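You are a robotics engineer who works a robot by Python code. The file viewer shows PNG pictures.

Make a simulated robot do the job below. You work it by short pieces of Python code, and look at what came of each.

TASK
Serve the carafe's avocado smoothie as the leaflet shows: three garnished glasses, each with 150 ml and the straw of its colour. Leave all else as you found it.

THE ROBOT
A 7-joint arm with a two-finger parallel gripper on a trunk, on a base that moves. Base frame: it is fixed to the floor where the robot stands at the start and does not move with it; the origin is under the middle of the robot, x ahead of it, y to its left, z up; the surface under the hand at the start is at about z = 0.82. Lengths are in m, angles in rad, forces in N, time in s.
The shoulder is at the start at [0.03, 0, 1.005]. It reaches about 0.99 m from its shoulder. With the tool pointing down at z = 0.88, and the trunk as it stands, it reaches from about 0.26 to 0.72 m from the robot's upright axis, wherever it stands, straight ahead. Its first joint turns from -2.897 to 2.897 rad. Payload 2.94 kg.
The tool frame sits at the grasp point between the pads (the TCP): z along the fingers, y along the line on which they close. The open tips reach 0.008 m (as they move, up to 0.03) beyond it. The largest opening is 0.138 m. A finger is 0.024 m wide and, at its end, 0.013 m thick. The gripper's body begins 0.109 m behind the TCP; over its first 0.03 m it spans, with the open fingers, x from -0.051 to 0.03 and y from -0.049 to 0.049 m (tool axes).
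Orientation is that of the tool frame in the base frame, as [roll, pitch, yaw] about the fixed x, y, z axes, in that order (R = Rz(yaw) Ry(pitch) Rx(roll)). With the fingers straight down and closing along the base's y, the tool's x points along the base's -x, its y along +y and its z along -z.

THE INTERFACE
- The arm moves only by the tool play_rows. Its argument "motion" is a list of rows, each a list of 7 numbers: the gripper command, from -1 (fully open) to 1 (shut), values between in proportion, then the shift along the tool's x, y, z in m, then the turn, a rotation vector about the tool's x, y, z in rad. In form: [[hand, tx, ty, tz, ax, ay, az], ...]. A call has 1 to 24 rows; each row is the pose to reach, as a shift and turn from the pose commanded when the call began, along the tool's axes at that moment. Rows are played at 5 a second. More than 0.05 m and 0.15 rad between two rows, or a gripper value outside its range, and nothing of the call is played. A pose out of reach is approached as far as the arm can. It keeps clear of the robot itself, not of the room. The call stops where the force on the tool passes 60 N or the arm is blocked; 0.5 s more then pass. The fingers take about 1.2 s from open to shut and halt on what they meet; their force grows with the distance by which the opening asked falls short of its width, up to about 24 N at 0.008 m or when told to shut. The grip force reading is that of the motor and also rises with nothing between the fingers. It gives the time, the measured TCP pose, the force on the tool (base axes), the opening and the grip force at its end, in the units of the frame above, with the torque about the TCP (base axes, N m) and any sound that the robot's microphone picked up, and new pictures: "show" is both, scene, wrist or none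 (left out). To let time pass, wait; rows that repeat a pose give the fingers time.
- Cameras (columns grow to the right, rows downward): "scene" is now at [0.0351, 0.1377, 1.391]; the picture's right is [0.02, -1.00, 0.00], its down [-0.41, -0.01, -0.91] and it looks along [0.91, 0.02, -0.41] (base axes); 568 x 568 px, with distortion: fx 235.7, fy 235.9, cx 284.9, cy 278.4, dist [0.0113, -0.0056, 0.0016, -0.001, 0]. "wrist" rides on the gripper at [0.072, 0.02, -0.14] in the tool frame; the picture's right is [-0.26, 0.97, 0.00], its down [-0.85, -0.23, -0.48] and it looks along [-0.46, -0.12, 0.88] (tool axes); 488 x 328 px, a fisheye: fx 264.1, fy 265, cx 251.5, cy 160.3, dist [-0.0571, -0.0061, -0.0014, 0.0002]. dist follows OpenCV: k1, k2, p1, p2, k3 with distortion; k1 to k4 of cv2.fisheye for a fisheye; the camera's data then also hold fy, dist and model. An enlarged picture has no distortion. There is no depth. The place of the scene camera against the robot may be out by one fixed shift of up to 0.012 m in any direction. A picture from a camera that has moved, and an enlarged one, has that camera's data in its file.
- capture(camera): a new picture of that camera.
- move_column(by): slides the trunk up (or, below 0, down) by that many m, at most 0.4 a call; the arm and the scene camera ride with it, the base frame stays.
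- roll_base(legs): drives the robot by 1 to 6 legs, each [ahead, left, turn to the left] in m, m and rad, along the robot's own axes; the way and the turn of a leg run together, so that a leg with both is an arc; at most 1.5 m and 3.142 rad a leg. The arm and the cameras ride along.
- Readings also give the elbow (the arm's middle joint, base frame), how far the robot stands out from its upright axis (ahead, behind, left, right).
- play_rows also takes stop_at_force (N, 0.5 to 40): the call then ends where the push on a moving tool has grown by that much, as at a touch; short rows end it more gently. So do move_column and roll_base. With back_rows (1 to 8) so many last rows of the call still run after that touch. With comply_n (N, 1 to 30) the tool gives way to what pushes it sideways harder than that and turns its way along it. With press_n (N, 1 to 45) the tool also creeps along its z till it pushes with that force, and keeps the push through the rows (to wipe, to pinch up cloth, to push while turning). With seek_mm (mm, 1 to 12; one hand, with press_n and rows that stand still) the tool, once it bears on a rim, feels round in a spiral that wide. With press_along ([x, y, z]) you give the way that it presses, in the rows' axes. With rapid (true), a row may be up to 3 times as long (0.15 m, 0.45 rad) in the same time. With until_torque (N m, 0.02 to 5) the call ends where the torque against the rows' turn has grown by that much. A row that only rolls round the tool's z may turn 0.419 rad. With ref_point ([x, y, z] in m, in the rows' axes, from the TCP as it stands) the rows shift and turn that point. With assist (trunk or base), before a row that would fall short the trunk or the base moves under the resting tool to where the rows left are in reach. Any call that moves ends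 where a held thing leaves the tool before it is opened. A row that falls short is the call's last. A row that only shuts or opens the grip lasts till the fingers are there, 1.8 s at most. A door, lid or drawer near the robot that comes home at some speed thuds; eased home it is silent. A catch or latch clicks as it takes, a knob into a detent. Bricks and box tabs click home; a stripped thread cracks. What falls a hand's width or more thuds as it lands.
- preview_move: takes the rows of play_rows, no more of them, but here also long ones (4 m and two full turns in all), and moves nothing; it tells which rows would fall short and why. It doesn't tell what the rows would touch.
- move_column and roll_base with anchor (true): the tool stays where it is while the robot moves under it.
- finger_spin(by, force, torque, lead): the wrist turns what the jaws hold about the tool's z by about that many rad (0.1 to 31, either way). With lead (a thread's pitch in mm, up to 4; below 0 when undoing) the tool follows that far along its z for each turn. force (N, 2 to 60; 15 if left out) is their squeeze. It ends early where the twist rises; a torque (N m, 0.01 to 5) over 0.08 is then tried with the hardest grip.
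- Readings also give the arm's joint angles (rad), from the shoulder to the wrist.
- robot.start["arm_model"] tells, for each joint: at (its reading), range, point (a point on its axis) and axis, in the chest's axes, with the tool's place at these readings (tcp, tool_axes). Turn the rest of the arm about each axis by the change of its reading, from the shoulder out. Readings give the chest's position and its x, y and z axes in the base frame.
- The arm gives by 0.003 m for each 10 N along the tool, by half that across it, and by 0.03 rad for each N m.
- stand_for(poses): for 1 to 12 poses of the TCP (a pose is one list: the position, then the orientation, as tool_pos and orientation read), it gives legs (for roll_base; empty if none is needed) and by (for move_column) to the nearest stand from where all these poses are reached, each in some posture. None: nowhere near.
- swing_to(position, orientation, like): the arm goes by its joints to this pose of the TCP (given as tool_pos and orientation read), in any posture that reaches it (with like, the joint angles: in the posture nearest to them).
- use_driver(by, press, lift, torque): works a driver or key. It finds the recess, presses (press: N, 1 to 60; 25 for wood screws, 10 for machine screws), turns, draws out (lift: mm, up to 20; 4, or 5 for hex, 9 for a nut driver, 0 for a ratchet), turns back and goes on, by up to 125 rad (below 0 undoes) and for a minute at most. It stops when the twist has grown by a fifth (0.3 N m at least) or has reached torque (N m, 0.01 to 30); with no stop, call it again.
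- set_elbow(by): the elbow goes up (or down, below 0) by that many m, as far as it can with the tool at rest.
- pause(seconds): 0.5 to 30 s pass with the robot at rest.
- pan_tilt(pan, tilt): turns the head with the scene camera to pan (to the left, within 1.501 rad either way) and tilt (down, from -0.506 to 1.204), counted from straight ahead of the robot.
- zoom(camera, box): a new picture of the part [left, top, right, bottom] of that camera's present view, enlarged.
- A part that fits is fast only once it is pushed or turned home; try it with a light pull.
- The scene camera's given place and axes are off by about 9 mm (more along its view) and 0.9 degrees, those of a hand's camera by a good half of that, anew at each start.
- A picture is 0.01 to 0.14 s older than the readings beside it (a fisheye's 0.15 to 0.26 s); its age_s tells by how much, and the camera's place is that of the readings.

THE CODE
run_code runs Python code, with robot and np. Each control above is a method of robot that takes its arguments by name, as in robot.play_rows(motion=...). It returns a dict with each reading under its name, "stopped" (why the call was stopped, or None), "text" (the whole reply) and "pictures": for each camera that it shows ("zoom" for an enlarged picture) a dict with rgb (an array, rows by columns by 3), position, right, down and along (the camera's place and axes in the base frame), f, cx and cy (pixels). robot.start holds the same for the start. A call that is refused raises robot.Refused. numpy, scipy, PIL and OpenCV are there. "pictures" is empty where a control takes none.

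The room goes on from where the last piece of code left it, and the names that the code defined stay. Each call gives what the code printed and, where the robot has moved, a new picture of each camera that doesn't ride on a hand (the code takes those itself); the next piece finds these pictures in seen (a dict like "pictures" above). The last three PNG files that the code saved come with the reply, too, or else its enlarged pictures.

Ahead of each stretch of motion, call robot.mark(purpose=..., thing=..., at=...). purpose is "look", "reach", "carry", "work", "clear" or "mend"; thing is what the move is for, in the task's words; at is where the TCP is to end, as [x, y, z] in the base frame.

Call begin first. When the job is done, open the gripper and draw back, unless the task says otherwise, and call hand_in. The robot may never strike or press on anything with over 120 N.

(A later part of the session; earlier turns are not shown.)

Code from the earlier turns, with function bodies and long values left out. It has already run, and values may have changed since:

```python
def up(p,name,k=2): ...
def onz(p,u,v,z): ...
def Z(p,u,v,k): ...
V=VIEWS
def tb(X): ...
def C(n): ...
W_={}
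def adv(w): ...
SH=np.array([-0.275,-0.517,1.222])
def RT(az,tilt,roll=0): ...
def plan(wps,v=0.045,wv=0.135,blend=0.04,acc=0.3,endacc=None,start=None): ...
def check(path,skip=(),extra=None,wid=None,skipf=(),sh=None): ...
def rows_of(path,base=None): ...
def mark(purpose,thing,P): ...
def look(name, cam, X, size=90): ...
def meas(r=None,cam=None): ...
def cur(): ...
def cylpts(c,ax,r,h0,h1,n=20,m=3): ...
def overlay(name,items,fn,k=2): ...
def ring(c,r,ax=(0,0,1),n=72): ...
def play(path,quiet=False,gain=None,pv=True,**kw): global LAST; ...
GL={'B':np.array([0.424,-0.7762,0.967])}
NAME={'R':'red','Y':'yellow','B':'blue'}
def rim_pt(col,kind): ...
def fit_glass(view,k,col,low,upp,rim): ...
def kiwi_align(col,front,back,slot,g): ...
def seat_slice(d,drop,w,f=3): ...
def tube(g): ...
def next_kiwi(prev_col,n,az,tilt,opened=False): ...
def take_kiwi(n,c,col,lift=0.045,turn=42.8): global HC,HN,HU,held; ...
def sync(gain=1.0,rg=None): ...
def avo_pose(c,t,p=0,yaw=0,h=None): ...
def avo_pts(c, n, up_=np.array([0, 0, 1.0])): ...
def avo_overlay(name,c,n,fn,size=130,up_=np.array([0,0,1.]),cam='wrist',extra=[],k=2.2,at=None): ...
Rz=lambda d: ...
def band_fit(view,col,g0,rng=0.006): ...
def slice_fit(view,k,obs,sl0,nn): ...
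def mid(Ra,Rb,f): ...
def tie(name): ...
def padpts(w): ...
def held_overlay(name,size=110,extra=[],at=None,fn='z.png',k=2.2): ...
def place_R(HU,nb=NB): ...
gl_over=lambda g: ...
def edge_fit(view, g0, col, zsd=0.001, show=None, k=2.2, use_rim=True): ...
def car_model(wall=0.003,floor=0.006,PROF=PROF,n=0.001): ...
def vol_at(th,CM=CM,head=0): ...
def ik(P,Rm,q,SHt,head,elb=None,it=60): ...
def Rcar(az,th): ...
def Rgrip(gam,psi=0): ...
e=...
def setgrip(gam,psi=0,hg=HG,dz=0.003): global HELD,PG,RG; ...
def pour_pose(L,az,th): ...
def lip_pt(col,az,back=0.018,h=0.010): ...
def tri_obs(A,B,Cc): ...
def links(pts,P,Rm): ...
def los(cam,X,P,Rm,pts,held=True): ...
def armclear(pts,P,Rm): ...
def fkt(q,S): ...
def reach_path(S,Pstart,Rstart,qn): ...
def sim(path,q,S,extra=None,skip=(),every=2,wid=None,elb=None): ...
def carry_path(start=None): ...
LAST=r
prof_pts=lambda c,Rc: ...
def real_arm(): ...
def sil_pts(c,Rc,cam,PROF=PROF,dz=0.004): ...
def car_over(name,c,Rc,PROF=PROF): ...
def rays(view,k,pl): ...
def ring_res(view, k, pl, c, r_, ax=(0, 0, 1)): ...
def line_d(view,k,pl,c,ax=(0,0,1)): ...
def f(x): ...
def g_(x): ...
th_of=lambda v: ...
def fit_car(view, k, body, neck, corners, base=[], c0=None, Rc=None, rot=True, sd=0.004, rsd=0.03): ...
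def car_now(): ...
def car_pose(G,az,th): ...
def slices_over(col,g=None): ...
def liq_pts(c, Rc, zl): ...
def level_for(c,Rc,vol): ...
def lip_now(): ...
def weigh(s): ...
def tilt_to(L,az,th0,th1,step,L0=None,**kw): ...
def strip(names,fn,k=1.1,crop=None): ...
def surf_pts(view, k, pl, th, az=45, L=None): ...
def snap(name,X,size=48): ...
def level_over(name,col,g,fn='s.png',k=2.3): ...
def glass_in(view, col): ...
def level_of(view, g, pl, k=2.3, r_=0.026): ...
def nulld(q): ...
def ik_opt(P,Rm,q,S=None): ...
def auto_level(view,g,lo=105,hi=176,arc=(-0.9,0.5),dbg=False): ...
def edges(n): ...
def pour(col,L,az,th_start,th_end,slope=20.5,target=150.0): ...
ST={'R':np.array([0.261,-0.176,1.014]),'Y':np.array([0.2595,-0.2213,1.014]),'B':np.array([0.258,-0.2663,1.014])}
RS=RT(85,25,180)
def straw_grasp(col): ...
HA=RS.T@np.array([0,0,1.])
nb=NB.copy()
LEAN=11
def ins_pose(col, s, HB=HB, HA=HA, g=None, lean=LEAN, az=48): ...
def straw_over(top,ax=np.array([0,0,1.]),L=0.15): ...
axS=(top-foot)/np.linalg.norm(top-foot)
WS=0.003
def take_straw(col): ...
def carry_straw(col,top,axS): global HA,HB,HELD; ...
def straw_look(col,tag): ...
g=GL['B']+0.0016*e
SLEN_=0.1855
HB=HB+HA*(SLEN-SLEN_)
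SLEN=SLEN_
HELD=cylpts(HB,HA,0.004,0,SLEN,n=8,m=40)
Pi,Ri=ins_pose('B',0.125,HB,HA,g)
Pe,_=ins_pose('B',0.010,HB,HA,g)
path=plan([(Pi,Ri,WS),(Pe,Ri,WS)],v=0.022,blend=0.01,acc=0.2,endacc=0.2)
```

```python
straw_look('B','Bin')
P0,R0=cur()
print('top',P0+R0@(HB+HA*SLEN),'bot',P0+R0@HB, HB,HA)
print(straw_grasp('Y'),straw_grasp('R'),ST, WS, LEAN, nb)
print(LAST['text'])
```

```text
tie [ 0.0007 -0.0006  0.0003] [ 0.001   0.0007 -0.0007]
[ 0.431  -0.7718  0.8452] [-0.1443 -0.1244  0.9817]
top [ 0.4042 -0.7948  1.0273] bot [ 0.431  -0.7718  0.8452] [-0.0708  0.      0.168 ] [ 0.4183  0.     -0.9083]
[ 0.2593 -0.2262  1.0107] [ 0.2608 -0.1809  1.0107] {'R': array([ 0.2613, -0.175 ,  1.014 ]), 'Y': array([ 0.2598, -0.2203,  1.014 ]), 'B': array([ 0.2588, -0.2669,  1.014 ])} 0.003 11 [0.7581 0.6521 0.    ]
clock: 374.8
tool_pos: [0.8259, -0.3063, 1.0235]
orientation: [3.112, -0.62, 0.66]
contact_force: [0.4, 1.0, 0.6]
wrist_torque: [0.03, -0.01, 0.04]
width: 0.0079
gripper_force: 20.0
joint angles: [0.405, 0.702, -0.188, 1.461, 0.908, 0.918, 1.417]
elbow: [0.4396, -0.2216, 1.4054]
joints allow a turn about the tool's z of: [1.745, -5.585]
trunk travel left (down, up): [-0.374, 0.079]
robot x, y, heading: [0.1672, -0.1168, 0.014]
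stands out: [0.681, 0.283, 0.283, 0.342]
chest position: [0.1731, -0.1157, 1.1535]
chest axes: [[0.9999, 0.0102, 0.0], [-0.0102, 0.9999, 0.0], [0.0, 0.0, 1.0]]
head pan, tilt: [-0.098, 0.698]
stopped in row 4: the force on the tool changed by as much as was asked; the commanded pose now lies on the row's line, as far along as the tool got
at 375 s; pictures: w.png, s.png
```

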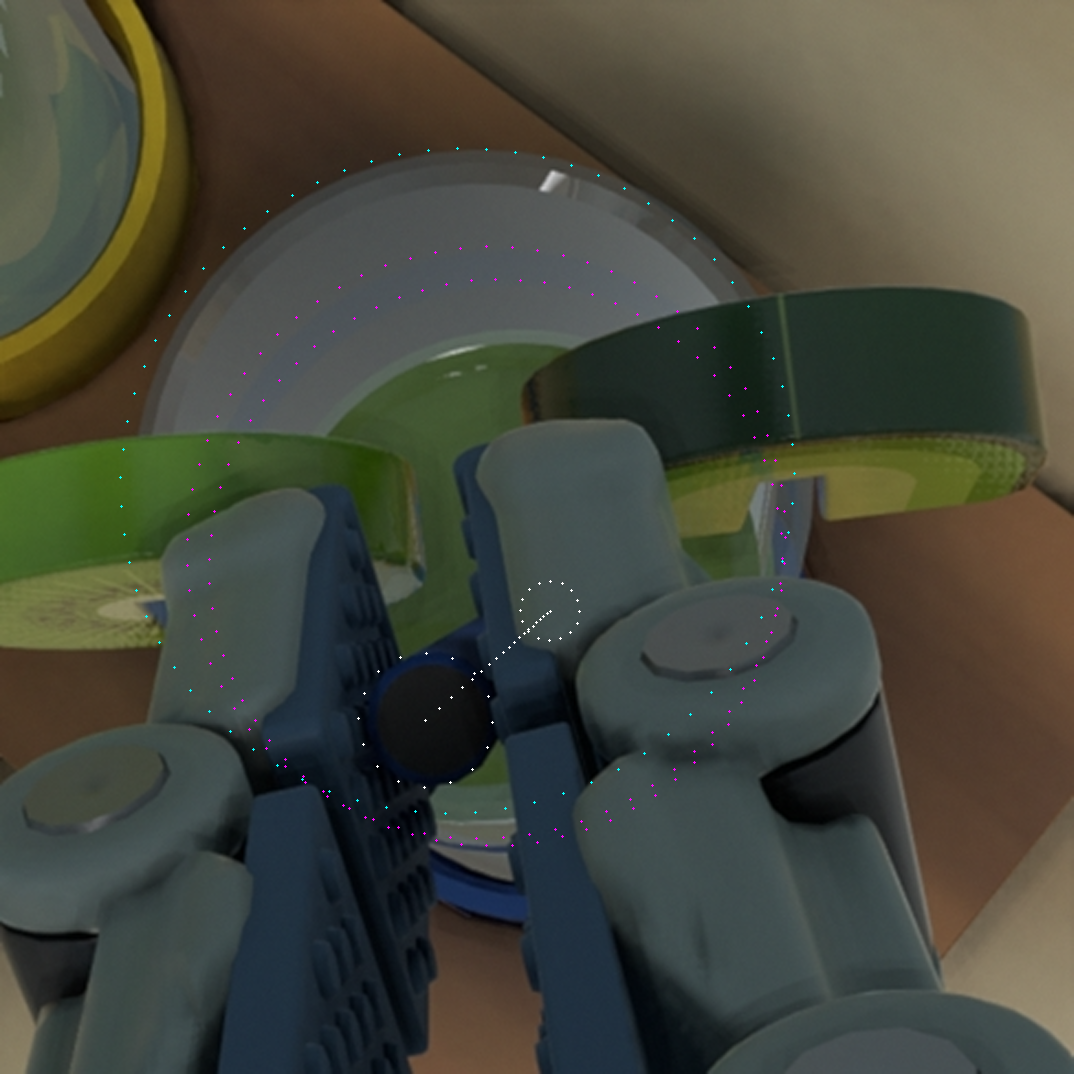

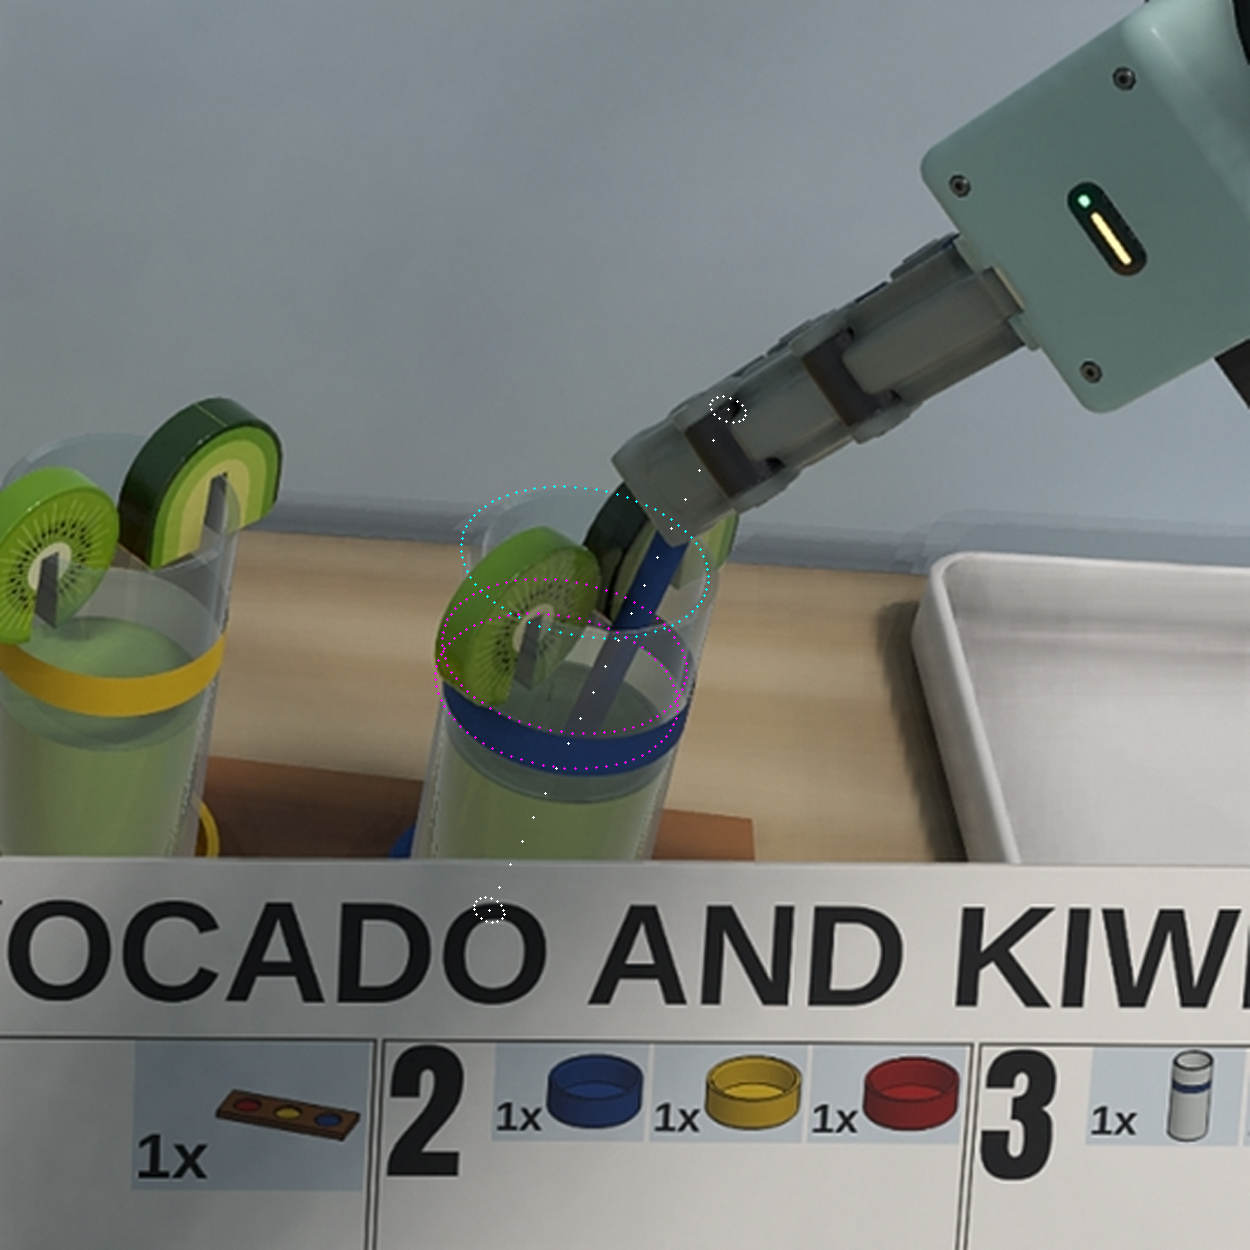

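```python
P0,R0=cur(); Ps=straw_grasp('Y')
st=(P0,R0,0.024)
wpsA=[(P0+[0,0,0.06],R0,0.026),(np.array([0.35,-0.66,1.15]),RT(52,31,180),0.028),(Ps+[0.012,-0.05,0.09],RT(80,26,180),0.028),(Ps+[0,0,0.042],RS,0.028)]
path=plan(wpsA,blend=0.04,acc=0.2,endacc=0.2,start=st)
check(path); sim(path,np.array(LAST['joint angles']),SH,every=2,elb=-0.4)
print(robot.preview_move(motion=rows_of(path[:24]))['text'])
```

```text
20 rows; reach 0.6474 clear [(0.0129, 'sY', 'finger', 19), (0.0264, 'AB', 'finger', 0), (0.0269, 'KB', 'finger', 0), (0.0314, 'sR', 'finger', 19), (0.0336, 'GB', 'finger', 0)]
0 [ 0.401 -0.799  1.029] [ 0.34  0.7  -0.28  1.46  0.96  0.96  1.4 ] 0.0 (0.106, 'leaf')
2 [ 0.4   -0.797  1.067] [ 0.28  0.66 -0.38  1.43  0.96  1.04  1.45] 0.0 (0.131, 'leaf')
4 [ 0.381 -0.744  1.109] [ 0.16  0.55 -0.4   1.48  0.88  1.05  1.57] 0.0 (0.161, 'leaf')
6 [ 0.354 -0.667  1.143] [-0.    0.44 -0.41  1.53  0.76  1.04  1.75] 0.0 (0.187, 'leaf')
8 [ 0.334 -0.582  1.14 ] [-0.15  0.42 -0.38  1.55  0.71  1.    1.82] 0.0 (0.185, 'leaf')
10 [ 0.316 -0.496  1.129] [-0.3   0.45 -0.38  1.53  0.69  0.98  1.88] 0.0 (0.177, 'leaf')
12 [ 0.299 -0.41   1.118] [-0.44  0.52 -0.37  1.44  0.68  0.98  1.93] 0.0 (0.188, 'leaf')
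14 [ 0.281 -0.324  1.107] [-0.55  0.63 -0.38  1.29  0.67  1.02  2.  ] 0.0 (0.229, 'leaf')
16 [ 0.267 -0.258  1.083] [-0.62  0.76 -0.38  1.13  0.68  1.06  2.02] 0.0 (0.206, 'sY')
18 [ 0.26  -0.231  1.057] [-0.65  0.84 -0.38  1.07  0.71  1.06  2.01] 0.0 (0.172, 'sY')
19 [ 0.259 -0.226  1.053] [-0.66  0.85 -0.39  1.06  0.71  1.06  2.01] 0.0 (0.167, 'sY')
arm worst (0.106, 'leaf', 0) max dq [0.08 0.07 0.06 0.09 0.06 0.04 0.09]
every row is in reach
at 375 s; pictures: scene
```

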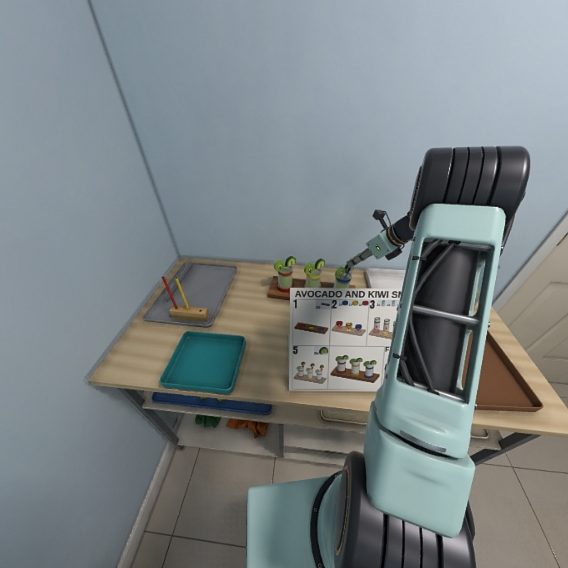

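```python
mark('clear','blue straw',P0+[0,0,0.06])
r=play([(P0,R0,0.024)],gain=0)
g=GL['B']
look('w_Brel','wrist',g,130); up(V['w_Brel'],'w.png',2.2)
look('s_Brel','scene',g+[0,0,0.0],80); up(V['s_Brel'],'s.png',2.2)
```

```text
t 375.6 tcp [ 0.4014 -0.7991  1.0231] w 0.0242 gf 0.1 F [0.5, 0.1, -0.3] T [-0.02, -0.01, 0.01] stopped None q [0.405, 0.702, -0.188, 1.461, 0.908, 0.918, 1.417] elbow [ 0.006 -0.79   1.405] sh z 1.1535
  | mean force: [-0.01, -0.13, -0.12]
   err [ 0.0007 -0.0003  0.0001] [-0.0004  0.0011  0.0004]
at 376 s; pictures: scene, w.png, s.png
```

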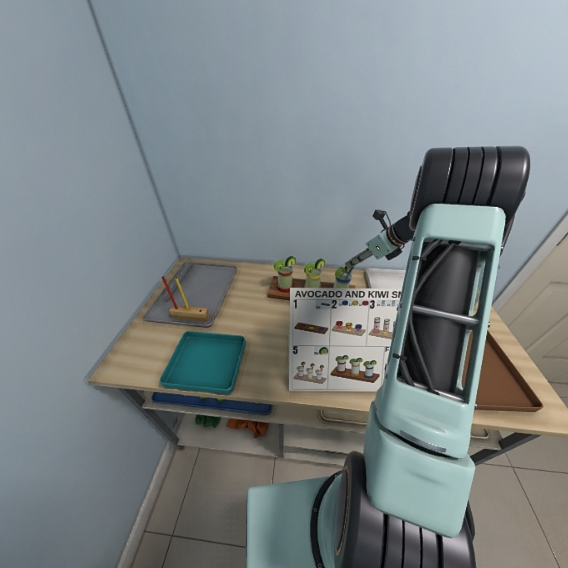

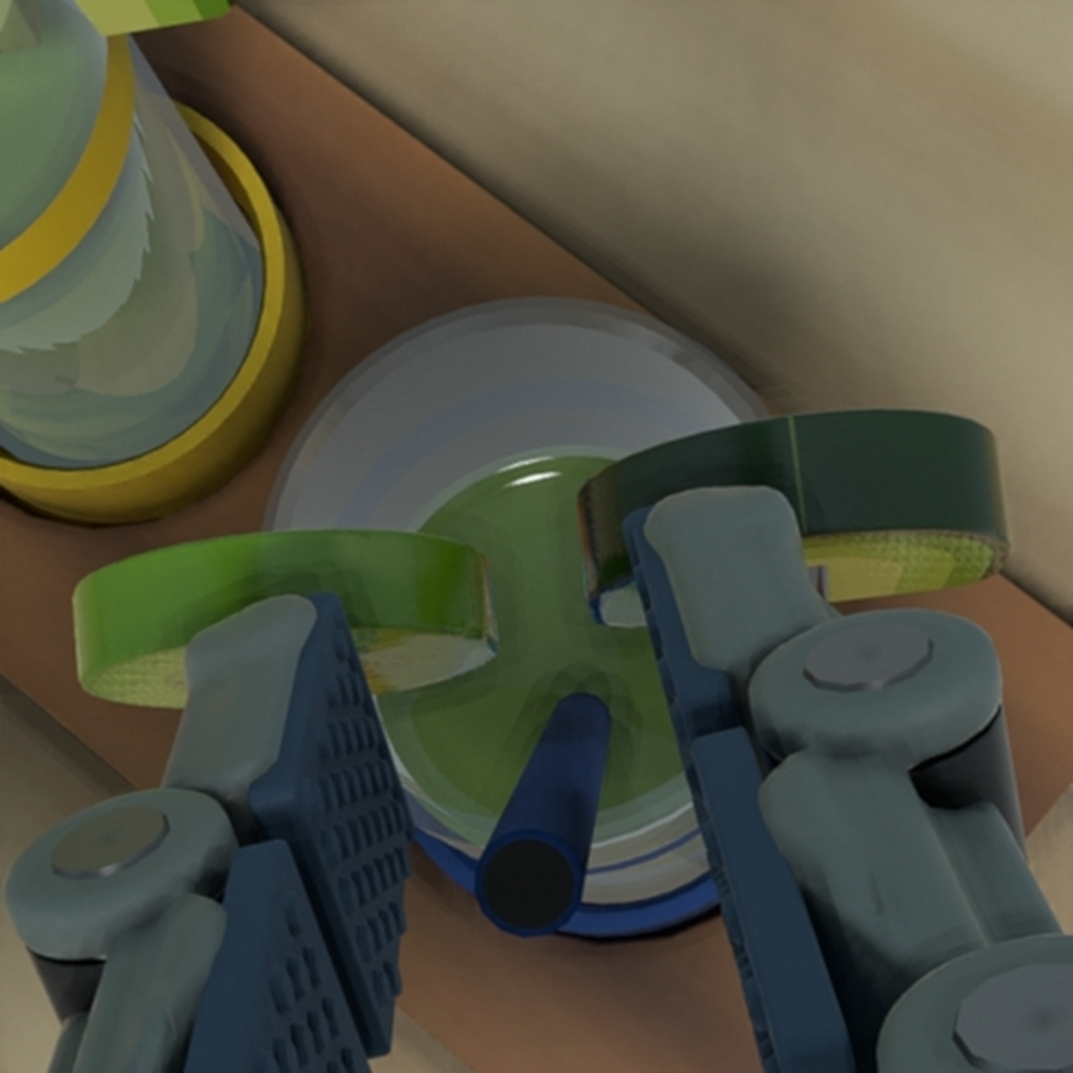

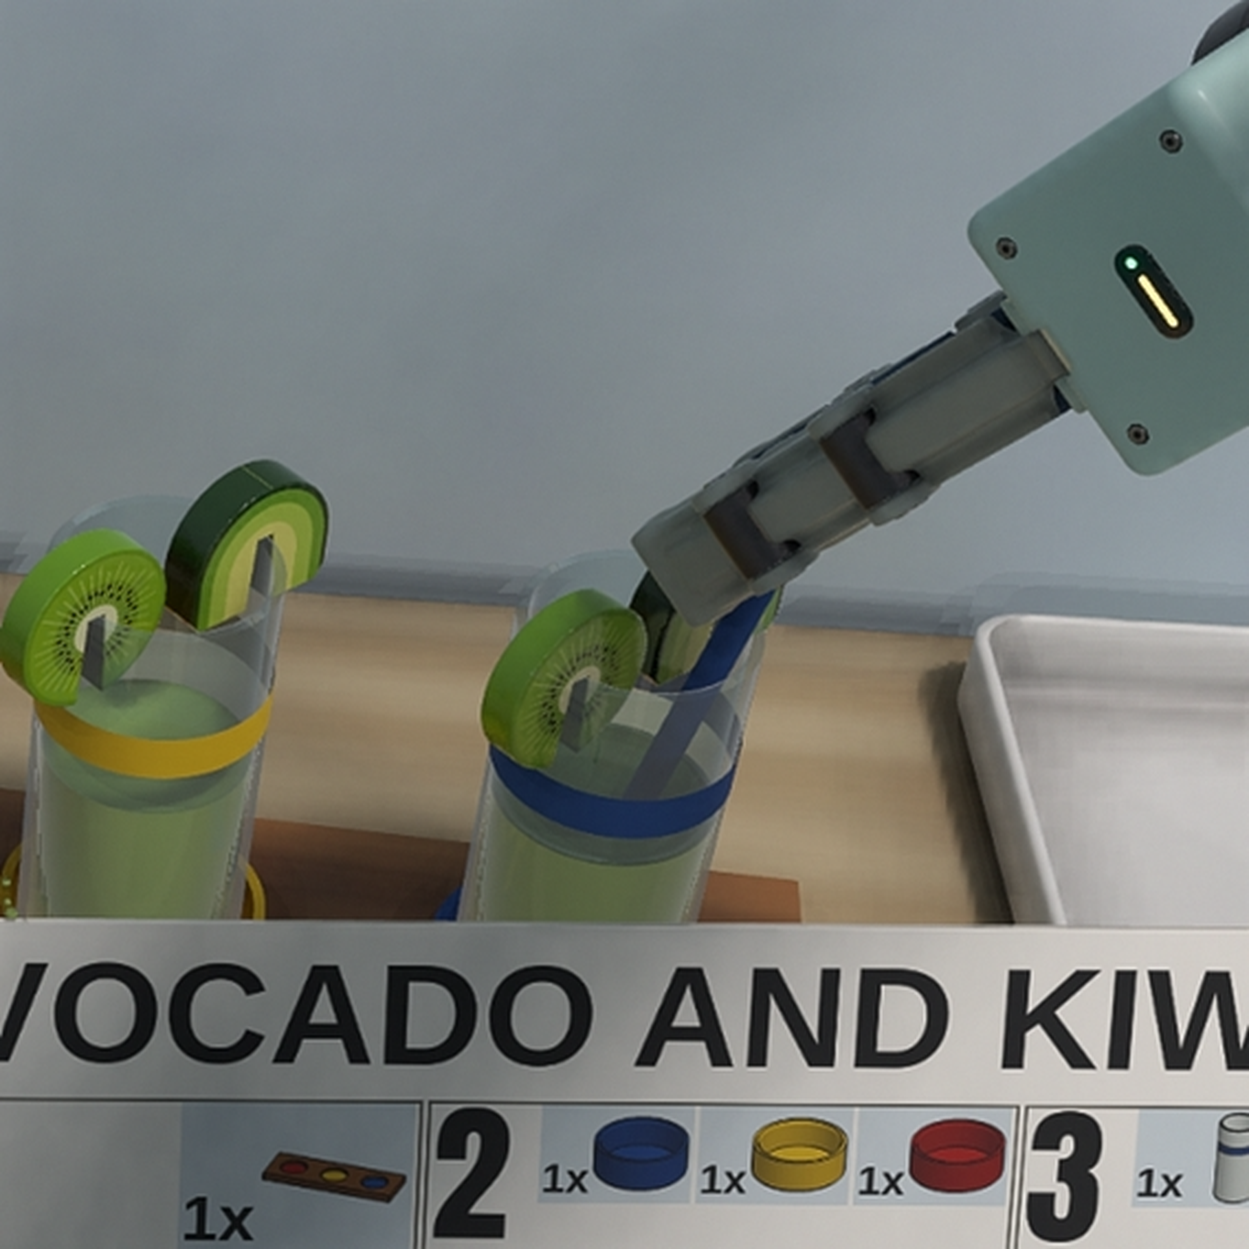

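```python
path=plan(wpsA,blend=0.04,acc=0.2,endacc=0.2)
mark('reach','yellow straw',Ps)
r=play(path,gain=1.0)
look('w_sY','wrist',ST['Y']+[0,0,-0.05],130); tie('w_sY')
P,Rm=cur()
overlay('w_sY',straw_over(ST['Y'])+straw_over(ST['R']),'w.png',2.2)
look('s_sY','scene',ST['Y']+[0,0,-0.04],110); overlay('s_sY',straw_over(ST['Y'])+straw_over(ST['R']),'s.png',2.2)
look('s_gl','scene',GL['Y']+[0,0,-0.02],110); up(V['s_gl'],'s2.png',2.0)
```

```text
t 380.2 tcp [ 0.2593 -0.2262  1.0506] w 0.0282 gf 0.1 F [0.9, -0.6, 0.3] T [-0.02, 0.0, -0.01] stopped None q [-0.496, 0.827, -0.061, 1.059, 0.429, 0.993, 2.135] elbow [-0.023 -0.549  1.374] sh z 1.1535
   err [ 0.      0.     -0.0021] [-0.0042  0.001  -0.0006]
tie [ 0.0009 -0.0005  0.0004] [ 0.0023  0.0004 -0.0012]
at 380 s; pictures: scene, w.png, s.png, s2.png
```

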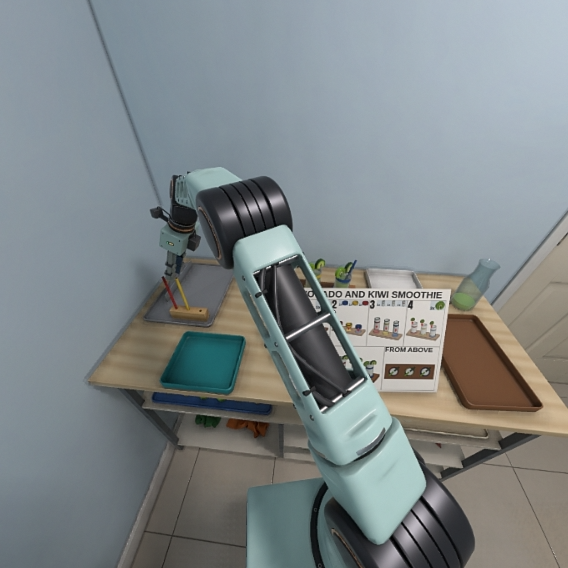

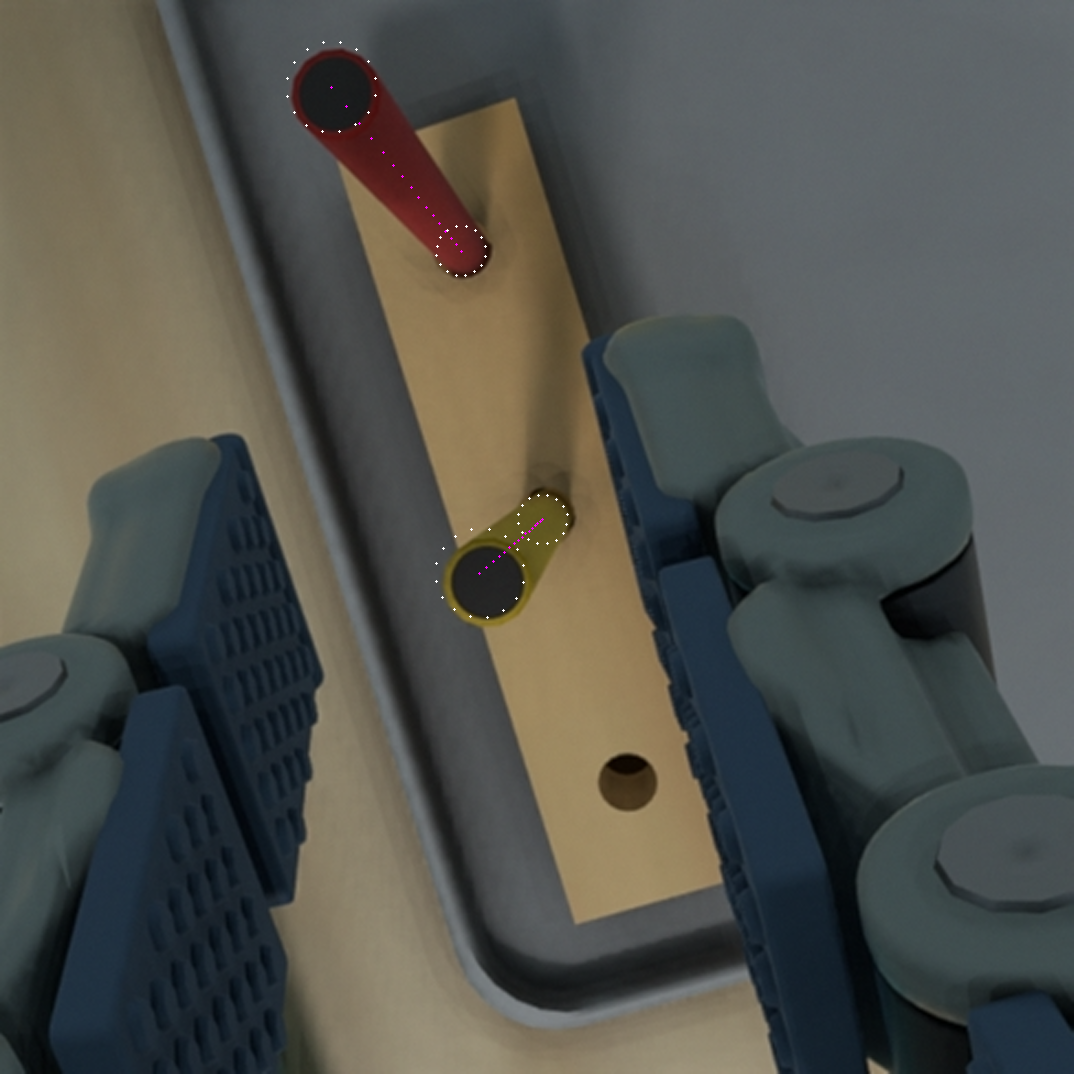

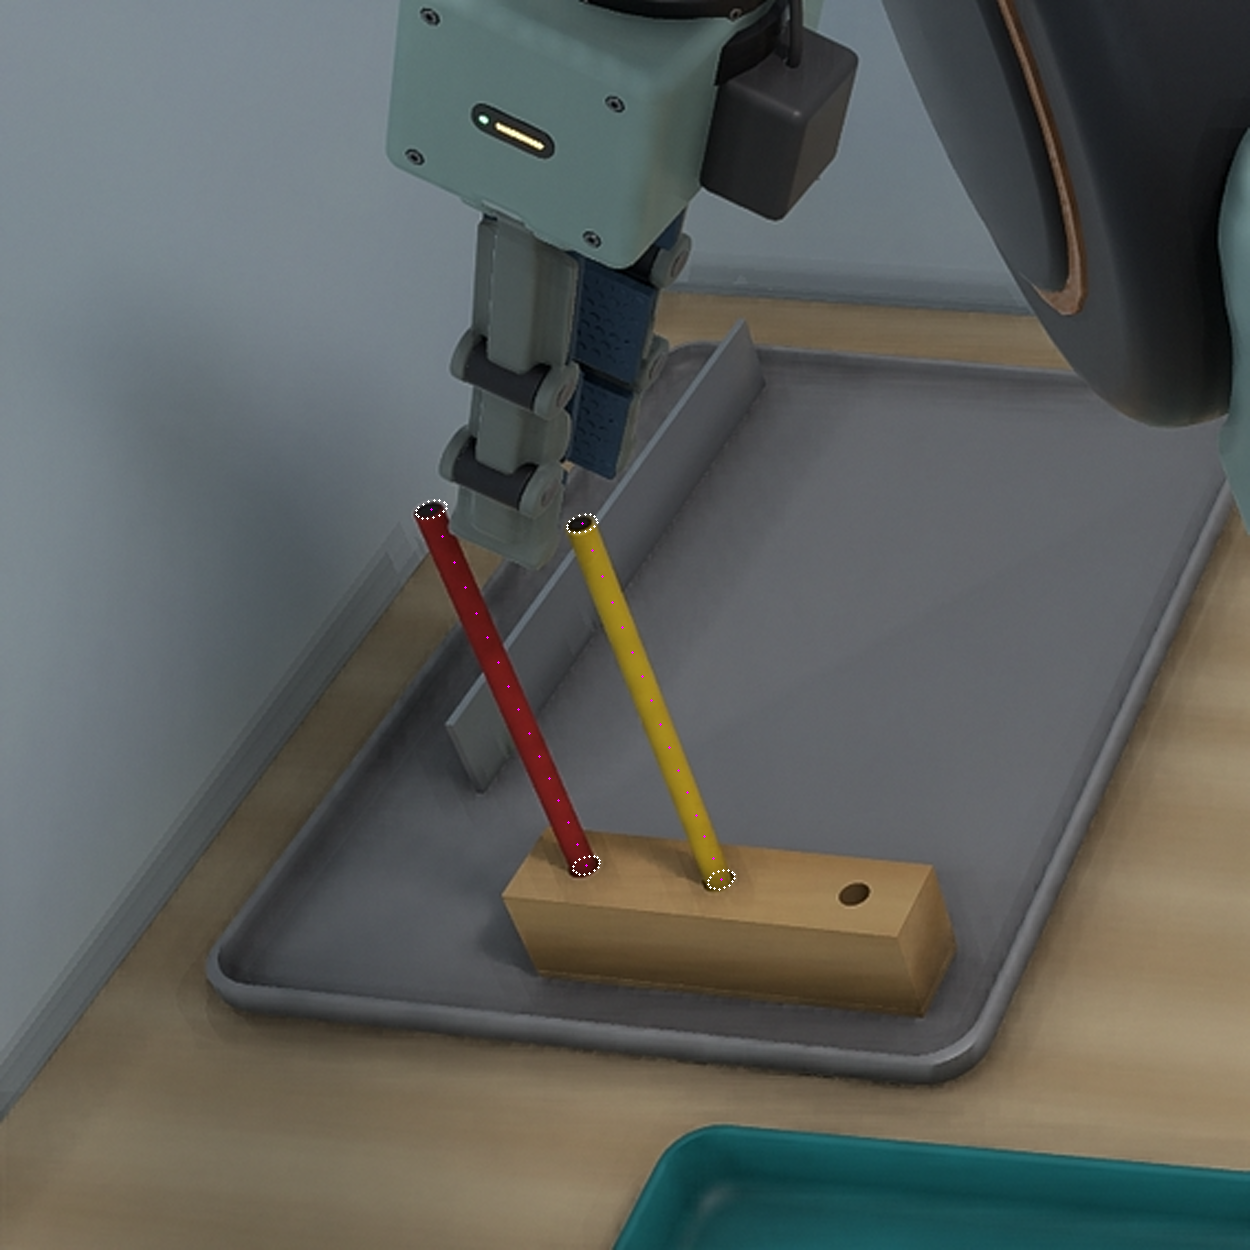

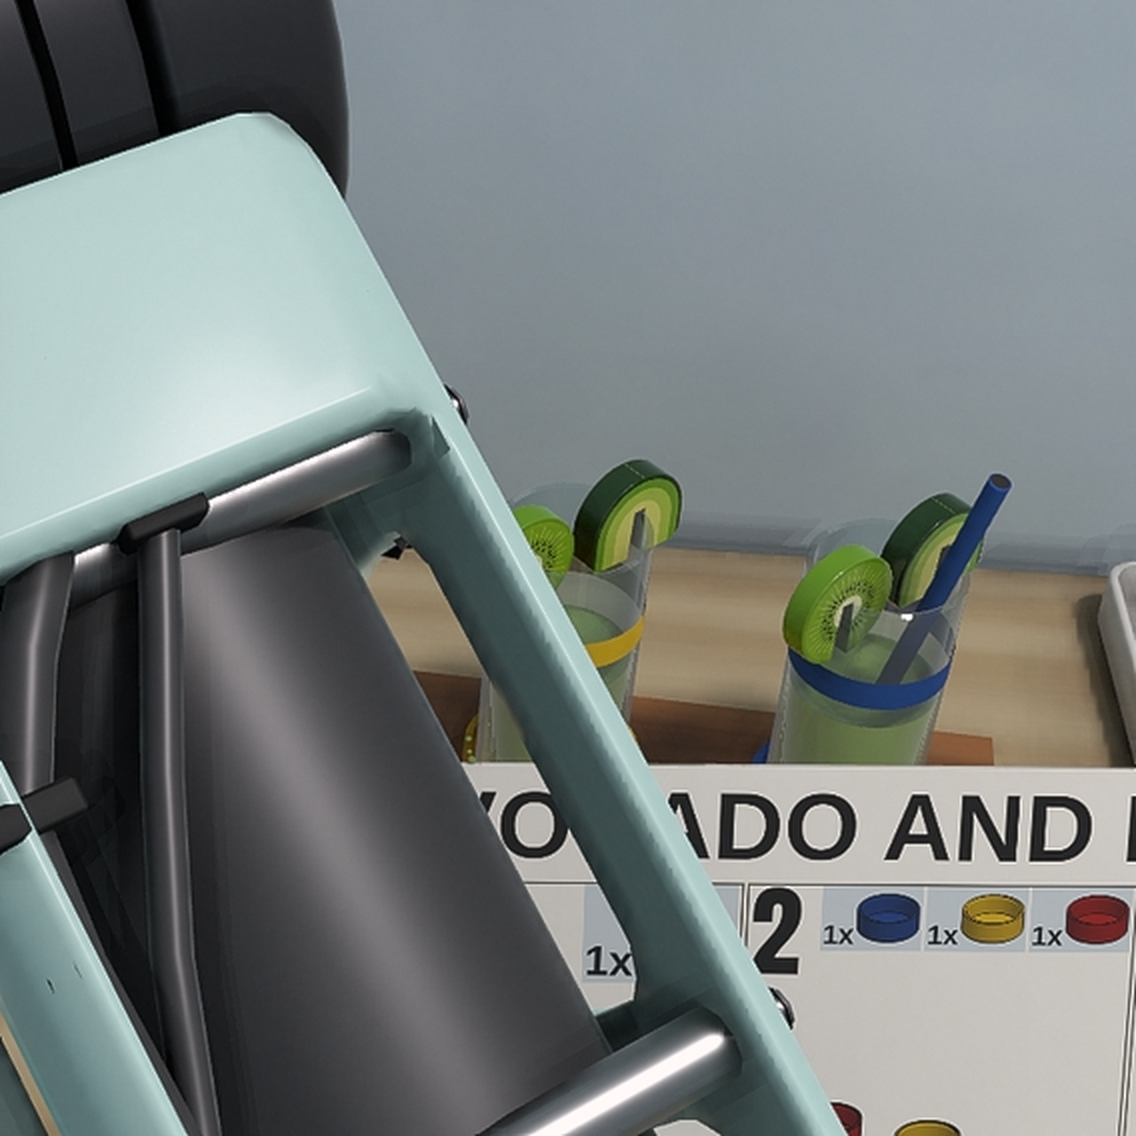

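```python
topY=tb(onz(*Z(C('w_sY'),487,582,2.2),1.014)); footY=tb(onz(*Z(C('w_sY'),546,516,2.2),0.865))
topR=tb(onz(*Z(C('w_sY'),335,92,2.2),1.014)); footR=tb(onz(*Z(C('w_sY'),463,249,2.2),0.865))
print(topY,footY,topR,footR)
axY=(topY-footY)/np.linalg.norm(topY-footY); print(axY)
ST['Y']=topY*0.9+footY*0.1; ST['Y'][2]=1.014; ST['R']=np.r_[topR[:2],1.014]
mark('reach','yellow straw',straw_grasp('Y'))
r=take_straw('Y')
look('w_sY2','wrist',ST['Y']+[0,0,-0.03],130); tie('w_sY2'); overlay('w_sY2',straw_over(topY,axY),'w.png',2.2)
look('s_sY2','scene',ST['Y']+[0,0,-0.04],110); overlay('s_sY2',straw_over(topY,axY),'s.png',2.2)
```

```text
[ 0.2602 -0.2213  1.014 ] [ 0.2606 -0.22    0.865 ] [ 0.2615 -0.1756  1.014 ] [ 0.2618 -0.175   0.865 ]
[-0.0026 -0.0085  1.    ]
7 rows; reach 0.6462 clear [(0.0248, 'sR', 'finger', 5), (0.1163, 'holder', 'finger', 6), (0.1267, 'sR', 'body', 6)]
t 382.8 tcp [ 0.2597 -0.2269  1.0122] w 0.0077 gf 19.8 F [0.0, 0.1, 0.5] T [0.0, 0.0, 0.01] stopped None q [-0.489, 0.866, -0.049, 1.1, 0.445, 0.922, 2.098] elbow [-0.015 -0.545  1.361] sh z 1.1535
  | mean force: [-0.13, 0.29, -0.11]
   err [-0.      0.0002  0.0016] [-0.0049  0.0036 -0.    ]
tie [-0.0001 -0.0025 -0.002 ] [ 0.0066 -0.0002 -0.0012]
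at 383 s; pictures: scene, w.png, s.png
```

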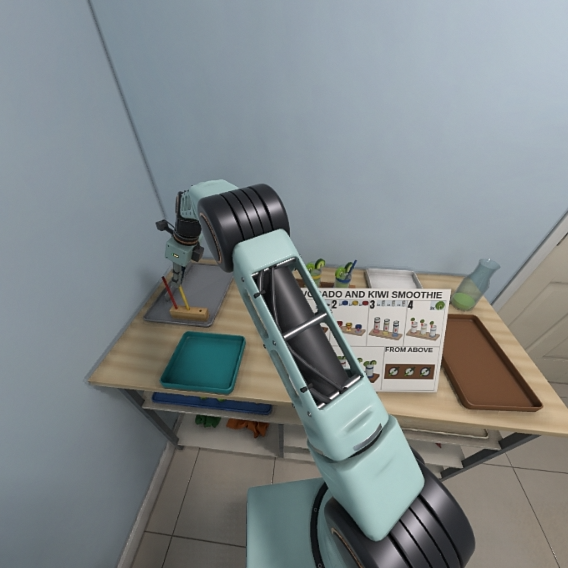

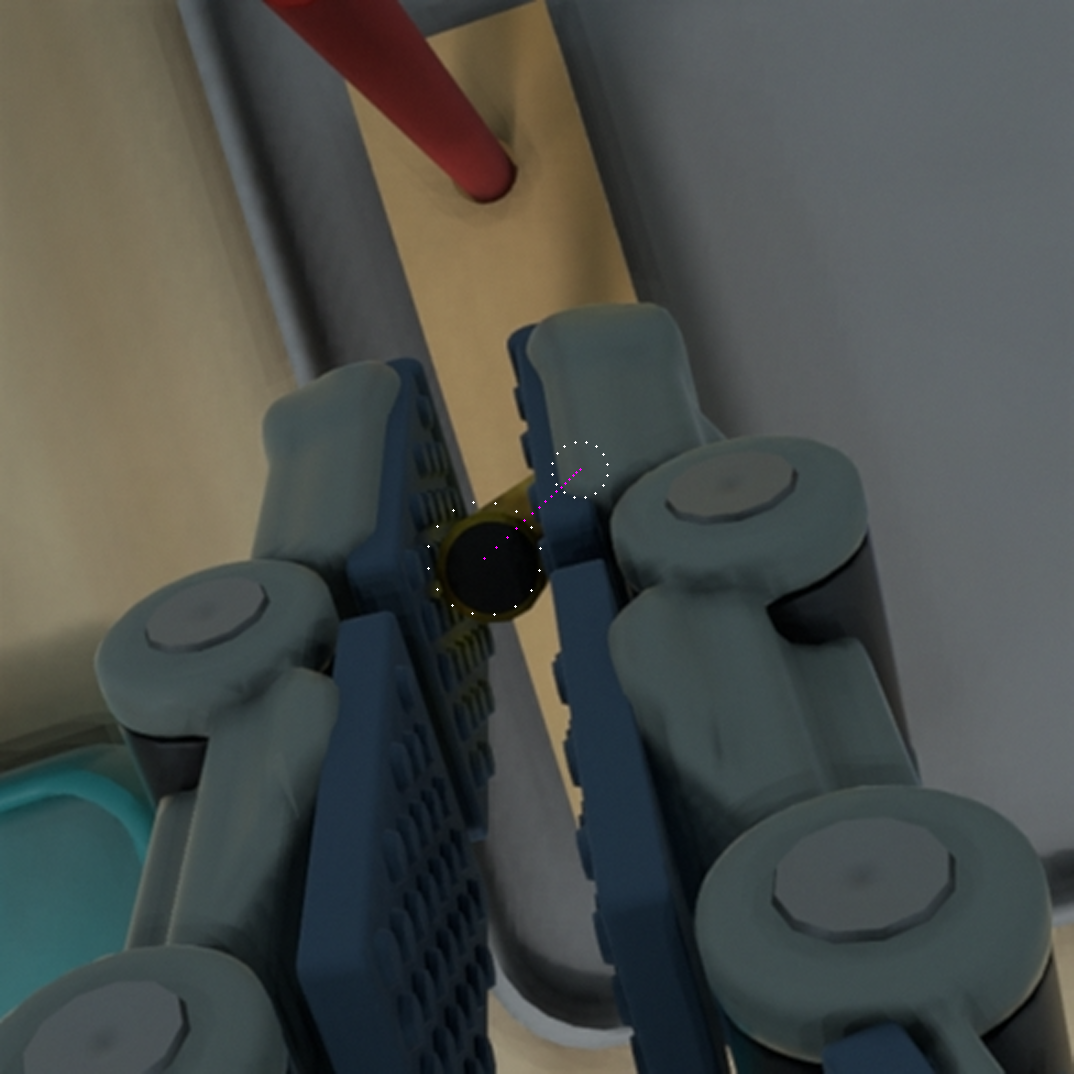

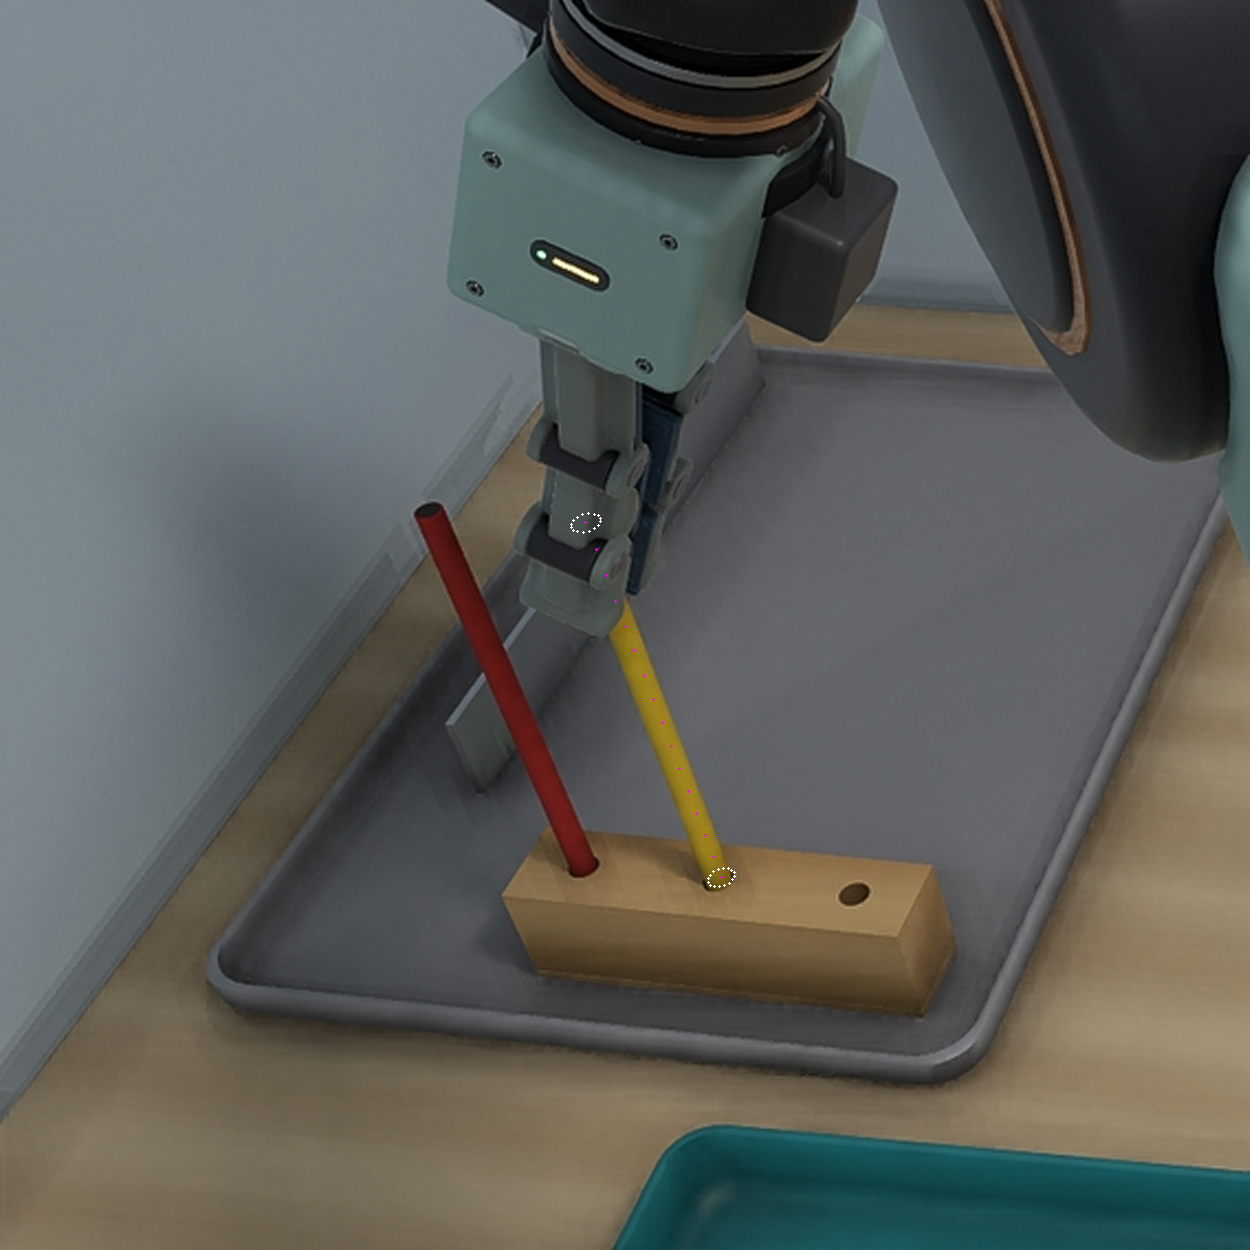

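```python
def seg_obs(A,B,r):
    A=np.array(A,float); B=np.array(B,float); d=B-A; L2=d@d
    def f(X):
        X=np.atleast_2d(X); t=np.clip((X-A)@d/L2,0,1); return np.linalg.norm(X-A-t[:,None]*d,axis=1)-r
    return f
def placed(col):
    g=GL[col]; b=np.r_[g[:2],0.8435]+nb*0.012; t=np.r_[g[:2],1.025]-nb*0.038
    W_['p'+col]=seg_obs(b,t,0.009)
print(GL)
placed('B')
sync(0.6)
carry_straw('Y',topY,axY)
straw_look('Y','Yover')
```

```text
{'B': array([ 0.4243, -0.7752,  0.967 ]), 'Y': array([ 0.4337, -0.6637,  0.967 ]), 'R': array([ 0.4375, -0.5512,  0.967 ])}
21 rows; reach 0.6519 clear [(0.0167, 'KY', 'held', 20), (0.018, 'AY', 'held', 20), (0.0181, 'GY', 'held', 20), (0.0244, 'sR', 'finger', 0), (0.0347, 'sR', 'held', 0)]
arm worst (0.134, 'sY', 0) max dq [0.08 0.06 0.09 0.08 0.07 0.05 0.04]
[array([0.   , 0.   , 0.005]), array([0.   , 0.   , 0.016]), array([0.   , 0.   , 0.034]), array([ 0.001, -0.002,  0.057]), array([ 0.007, -0.012,  0.084]), array([ 0.02 , -0.035,  0.109])]
t 387.5 tcp [ 0.3897 -0.7038  1.163 ] w 0.0077 gf 19.9 F [0.2, 1.7, 0.3] T [-0.02, 0.0, -0.03] stopped None q [0.194, 0.468, -0.244, 1.429, 0.747, 1.016, 1.773] elbow [-0.056 -0.738  1.46 ] sh z 1.1535
   err [ 0.0013 -0.0002 -0.0017] [-0.0008 -0.0035  0.003 ]
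(0.208, 'leaf')
tie [0.0006 0.0009 0.0008] [ 0.0005 -0.0028 -0.0008]
[ 0.419  -0.6773  0.985 ] [-0.1453 -0.1241  0.9816]
at 387 s; pictures: scene, w.png, s.png
```

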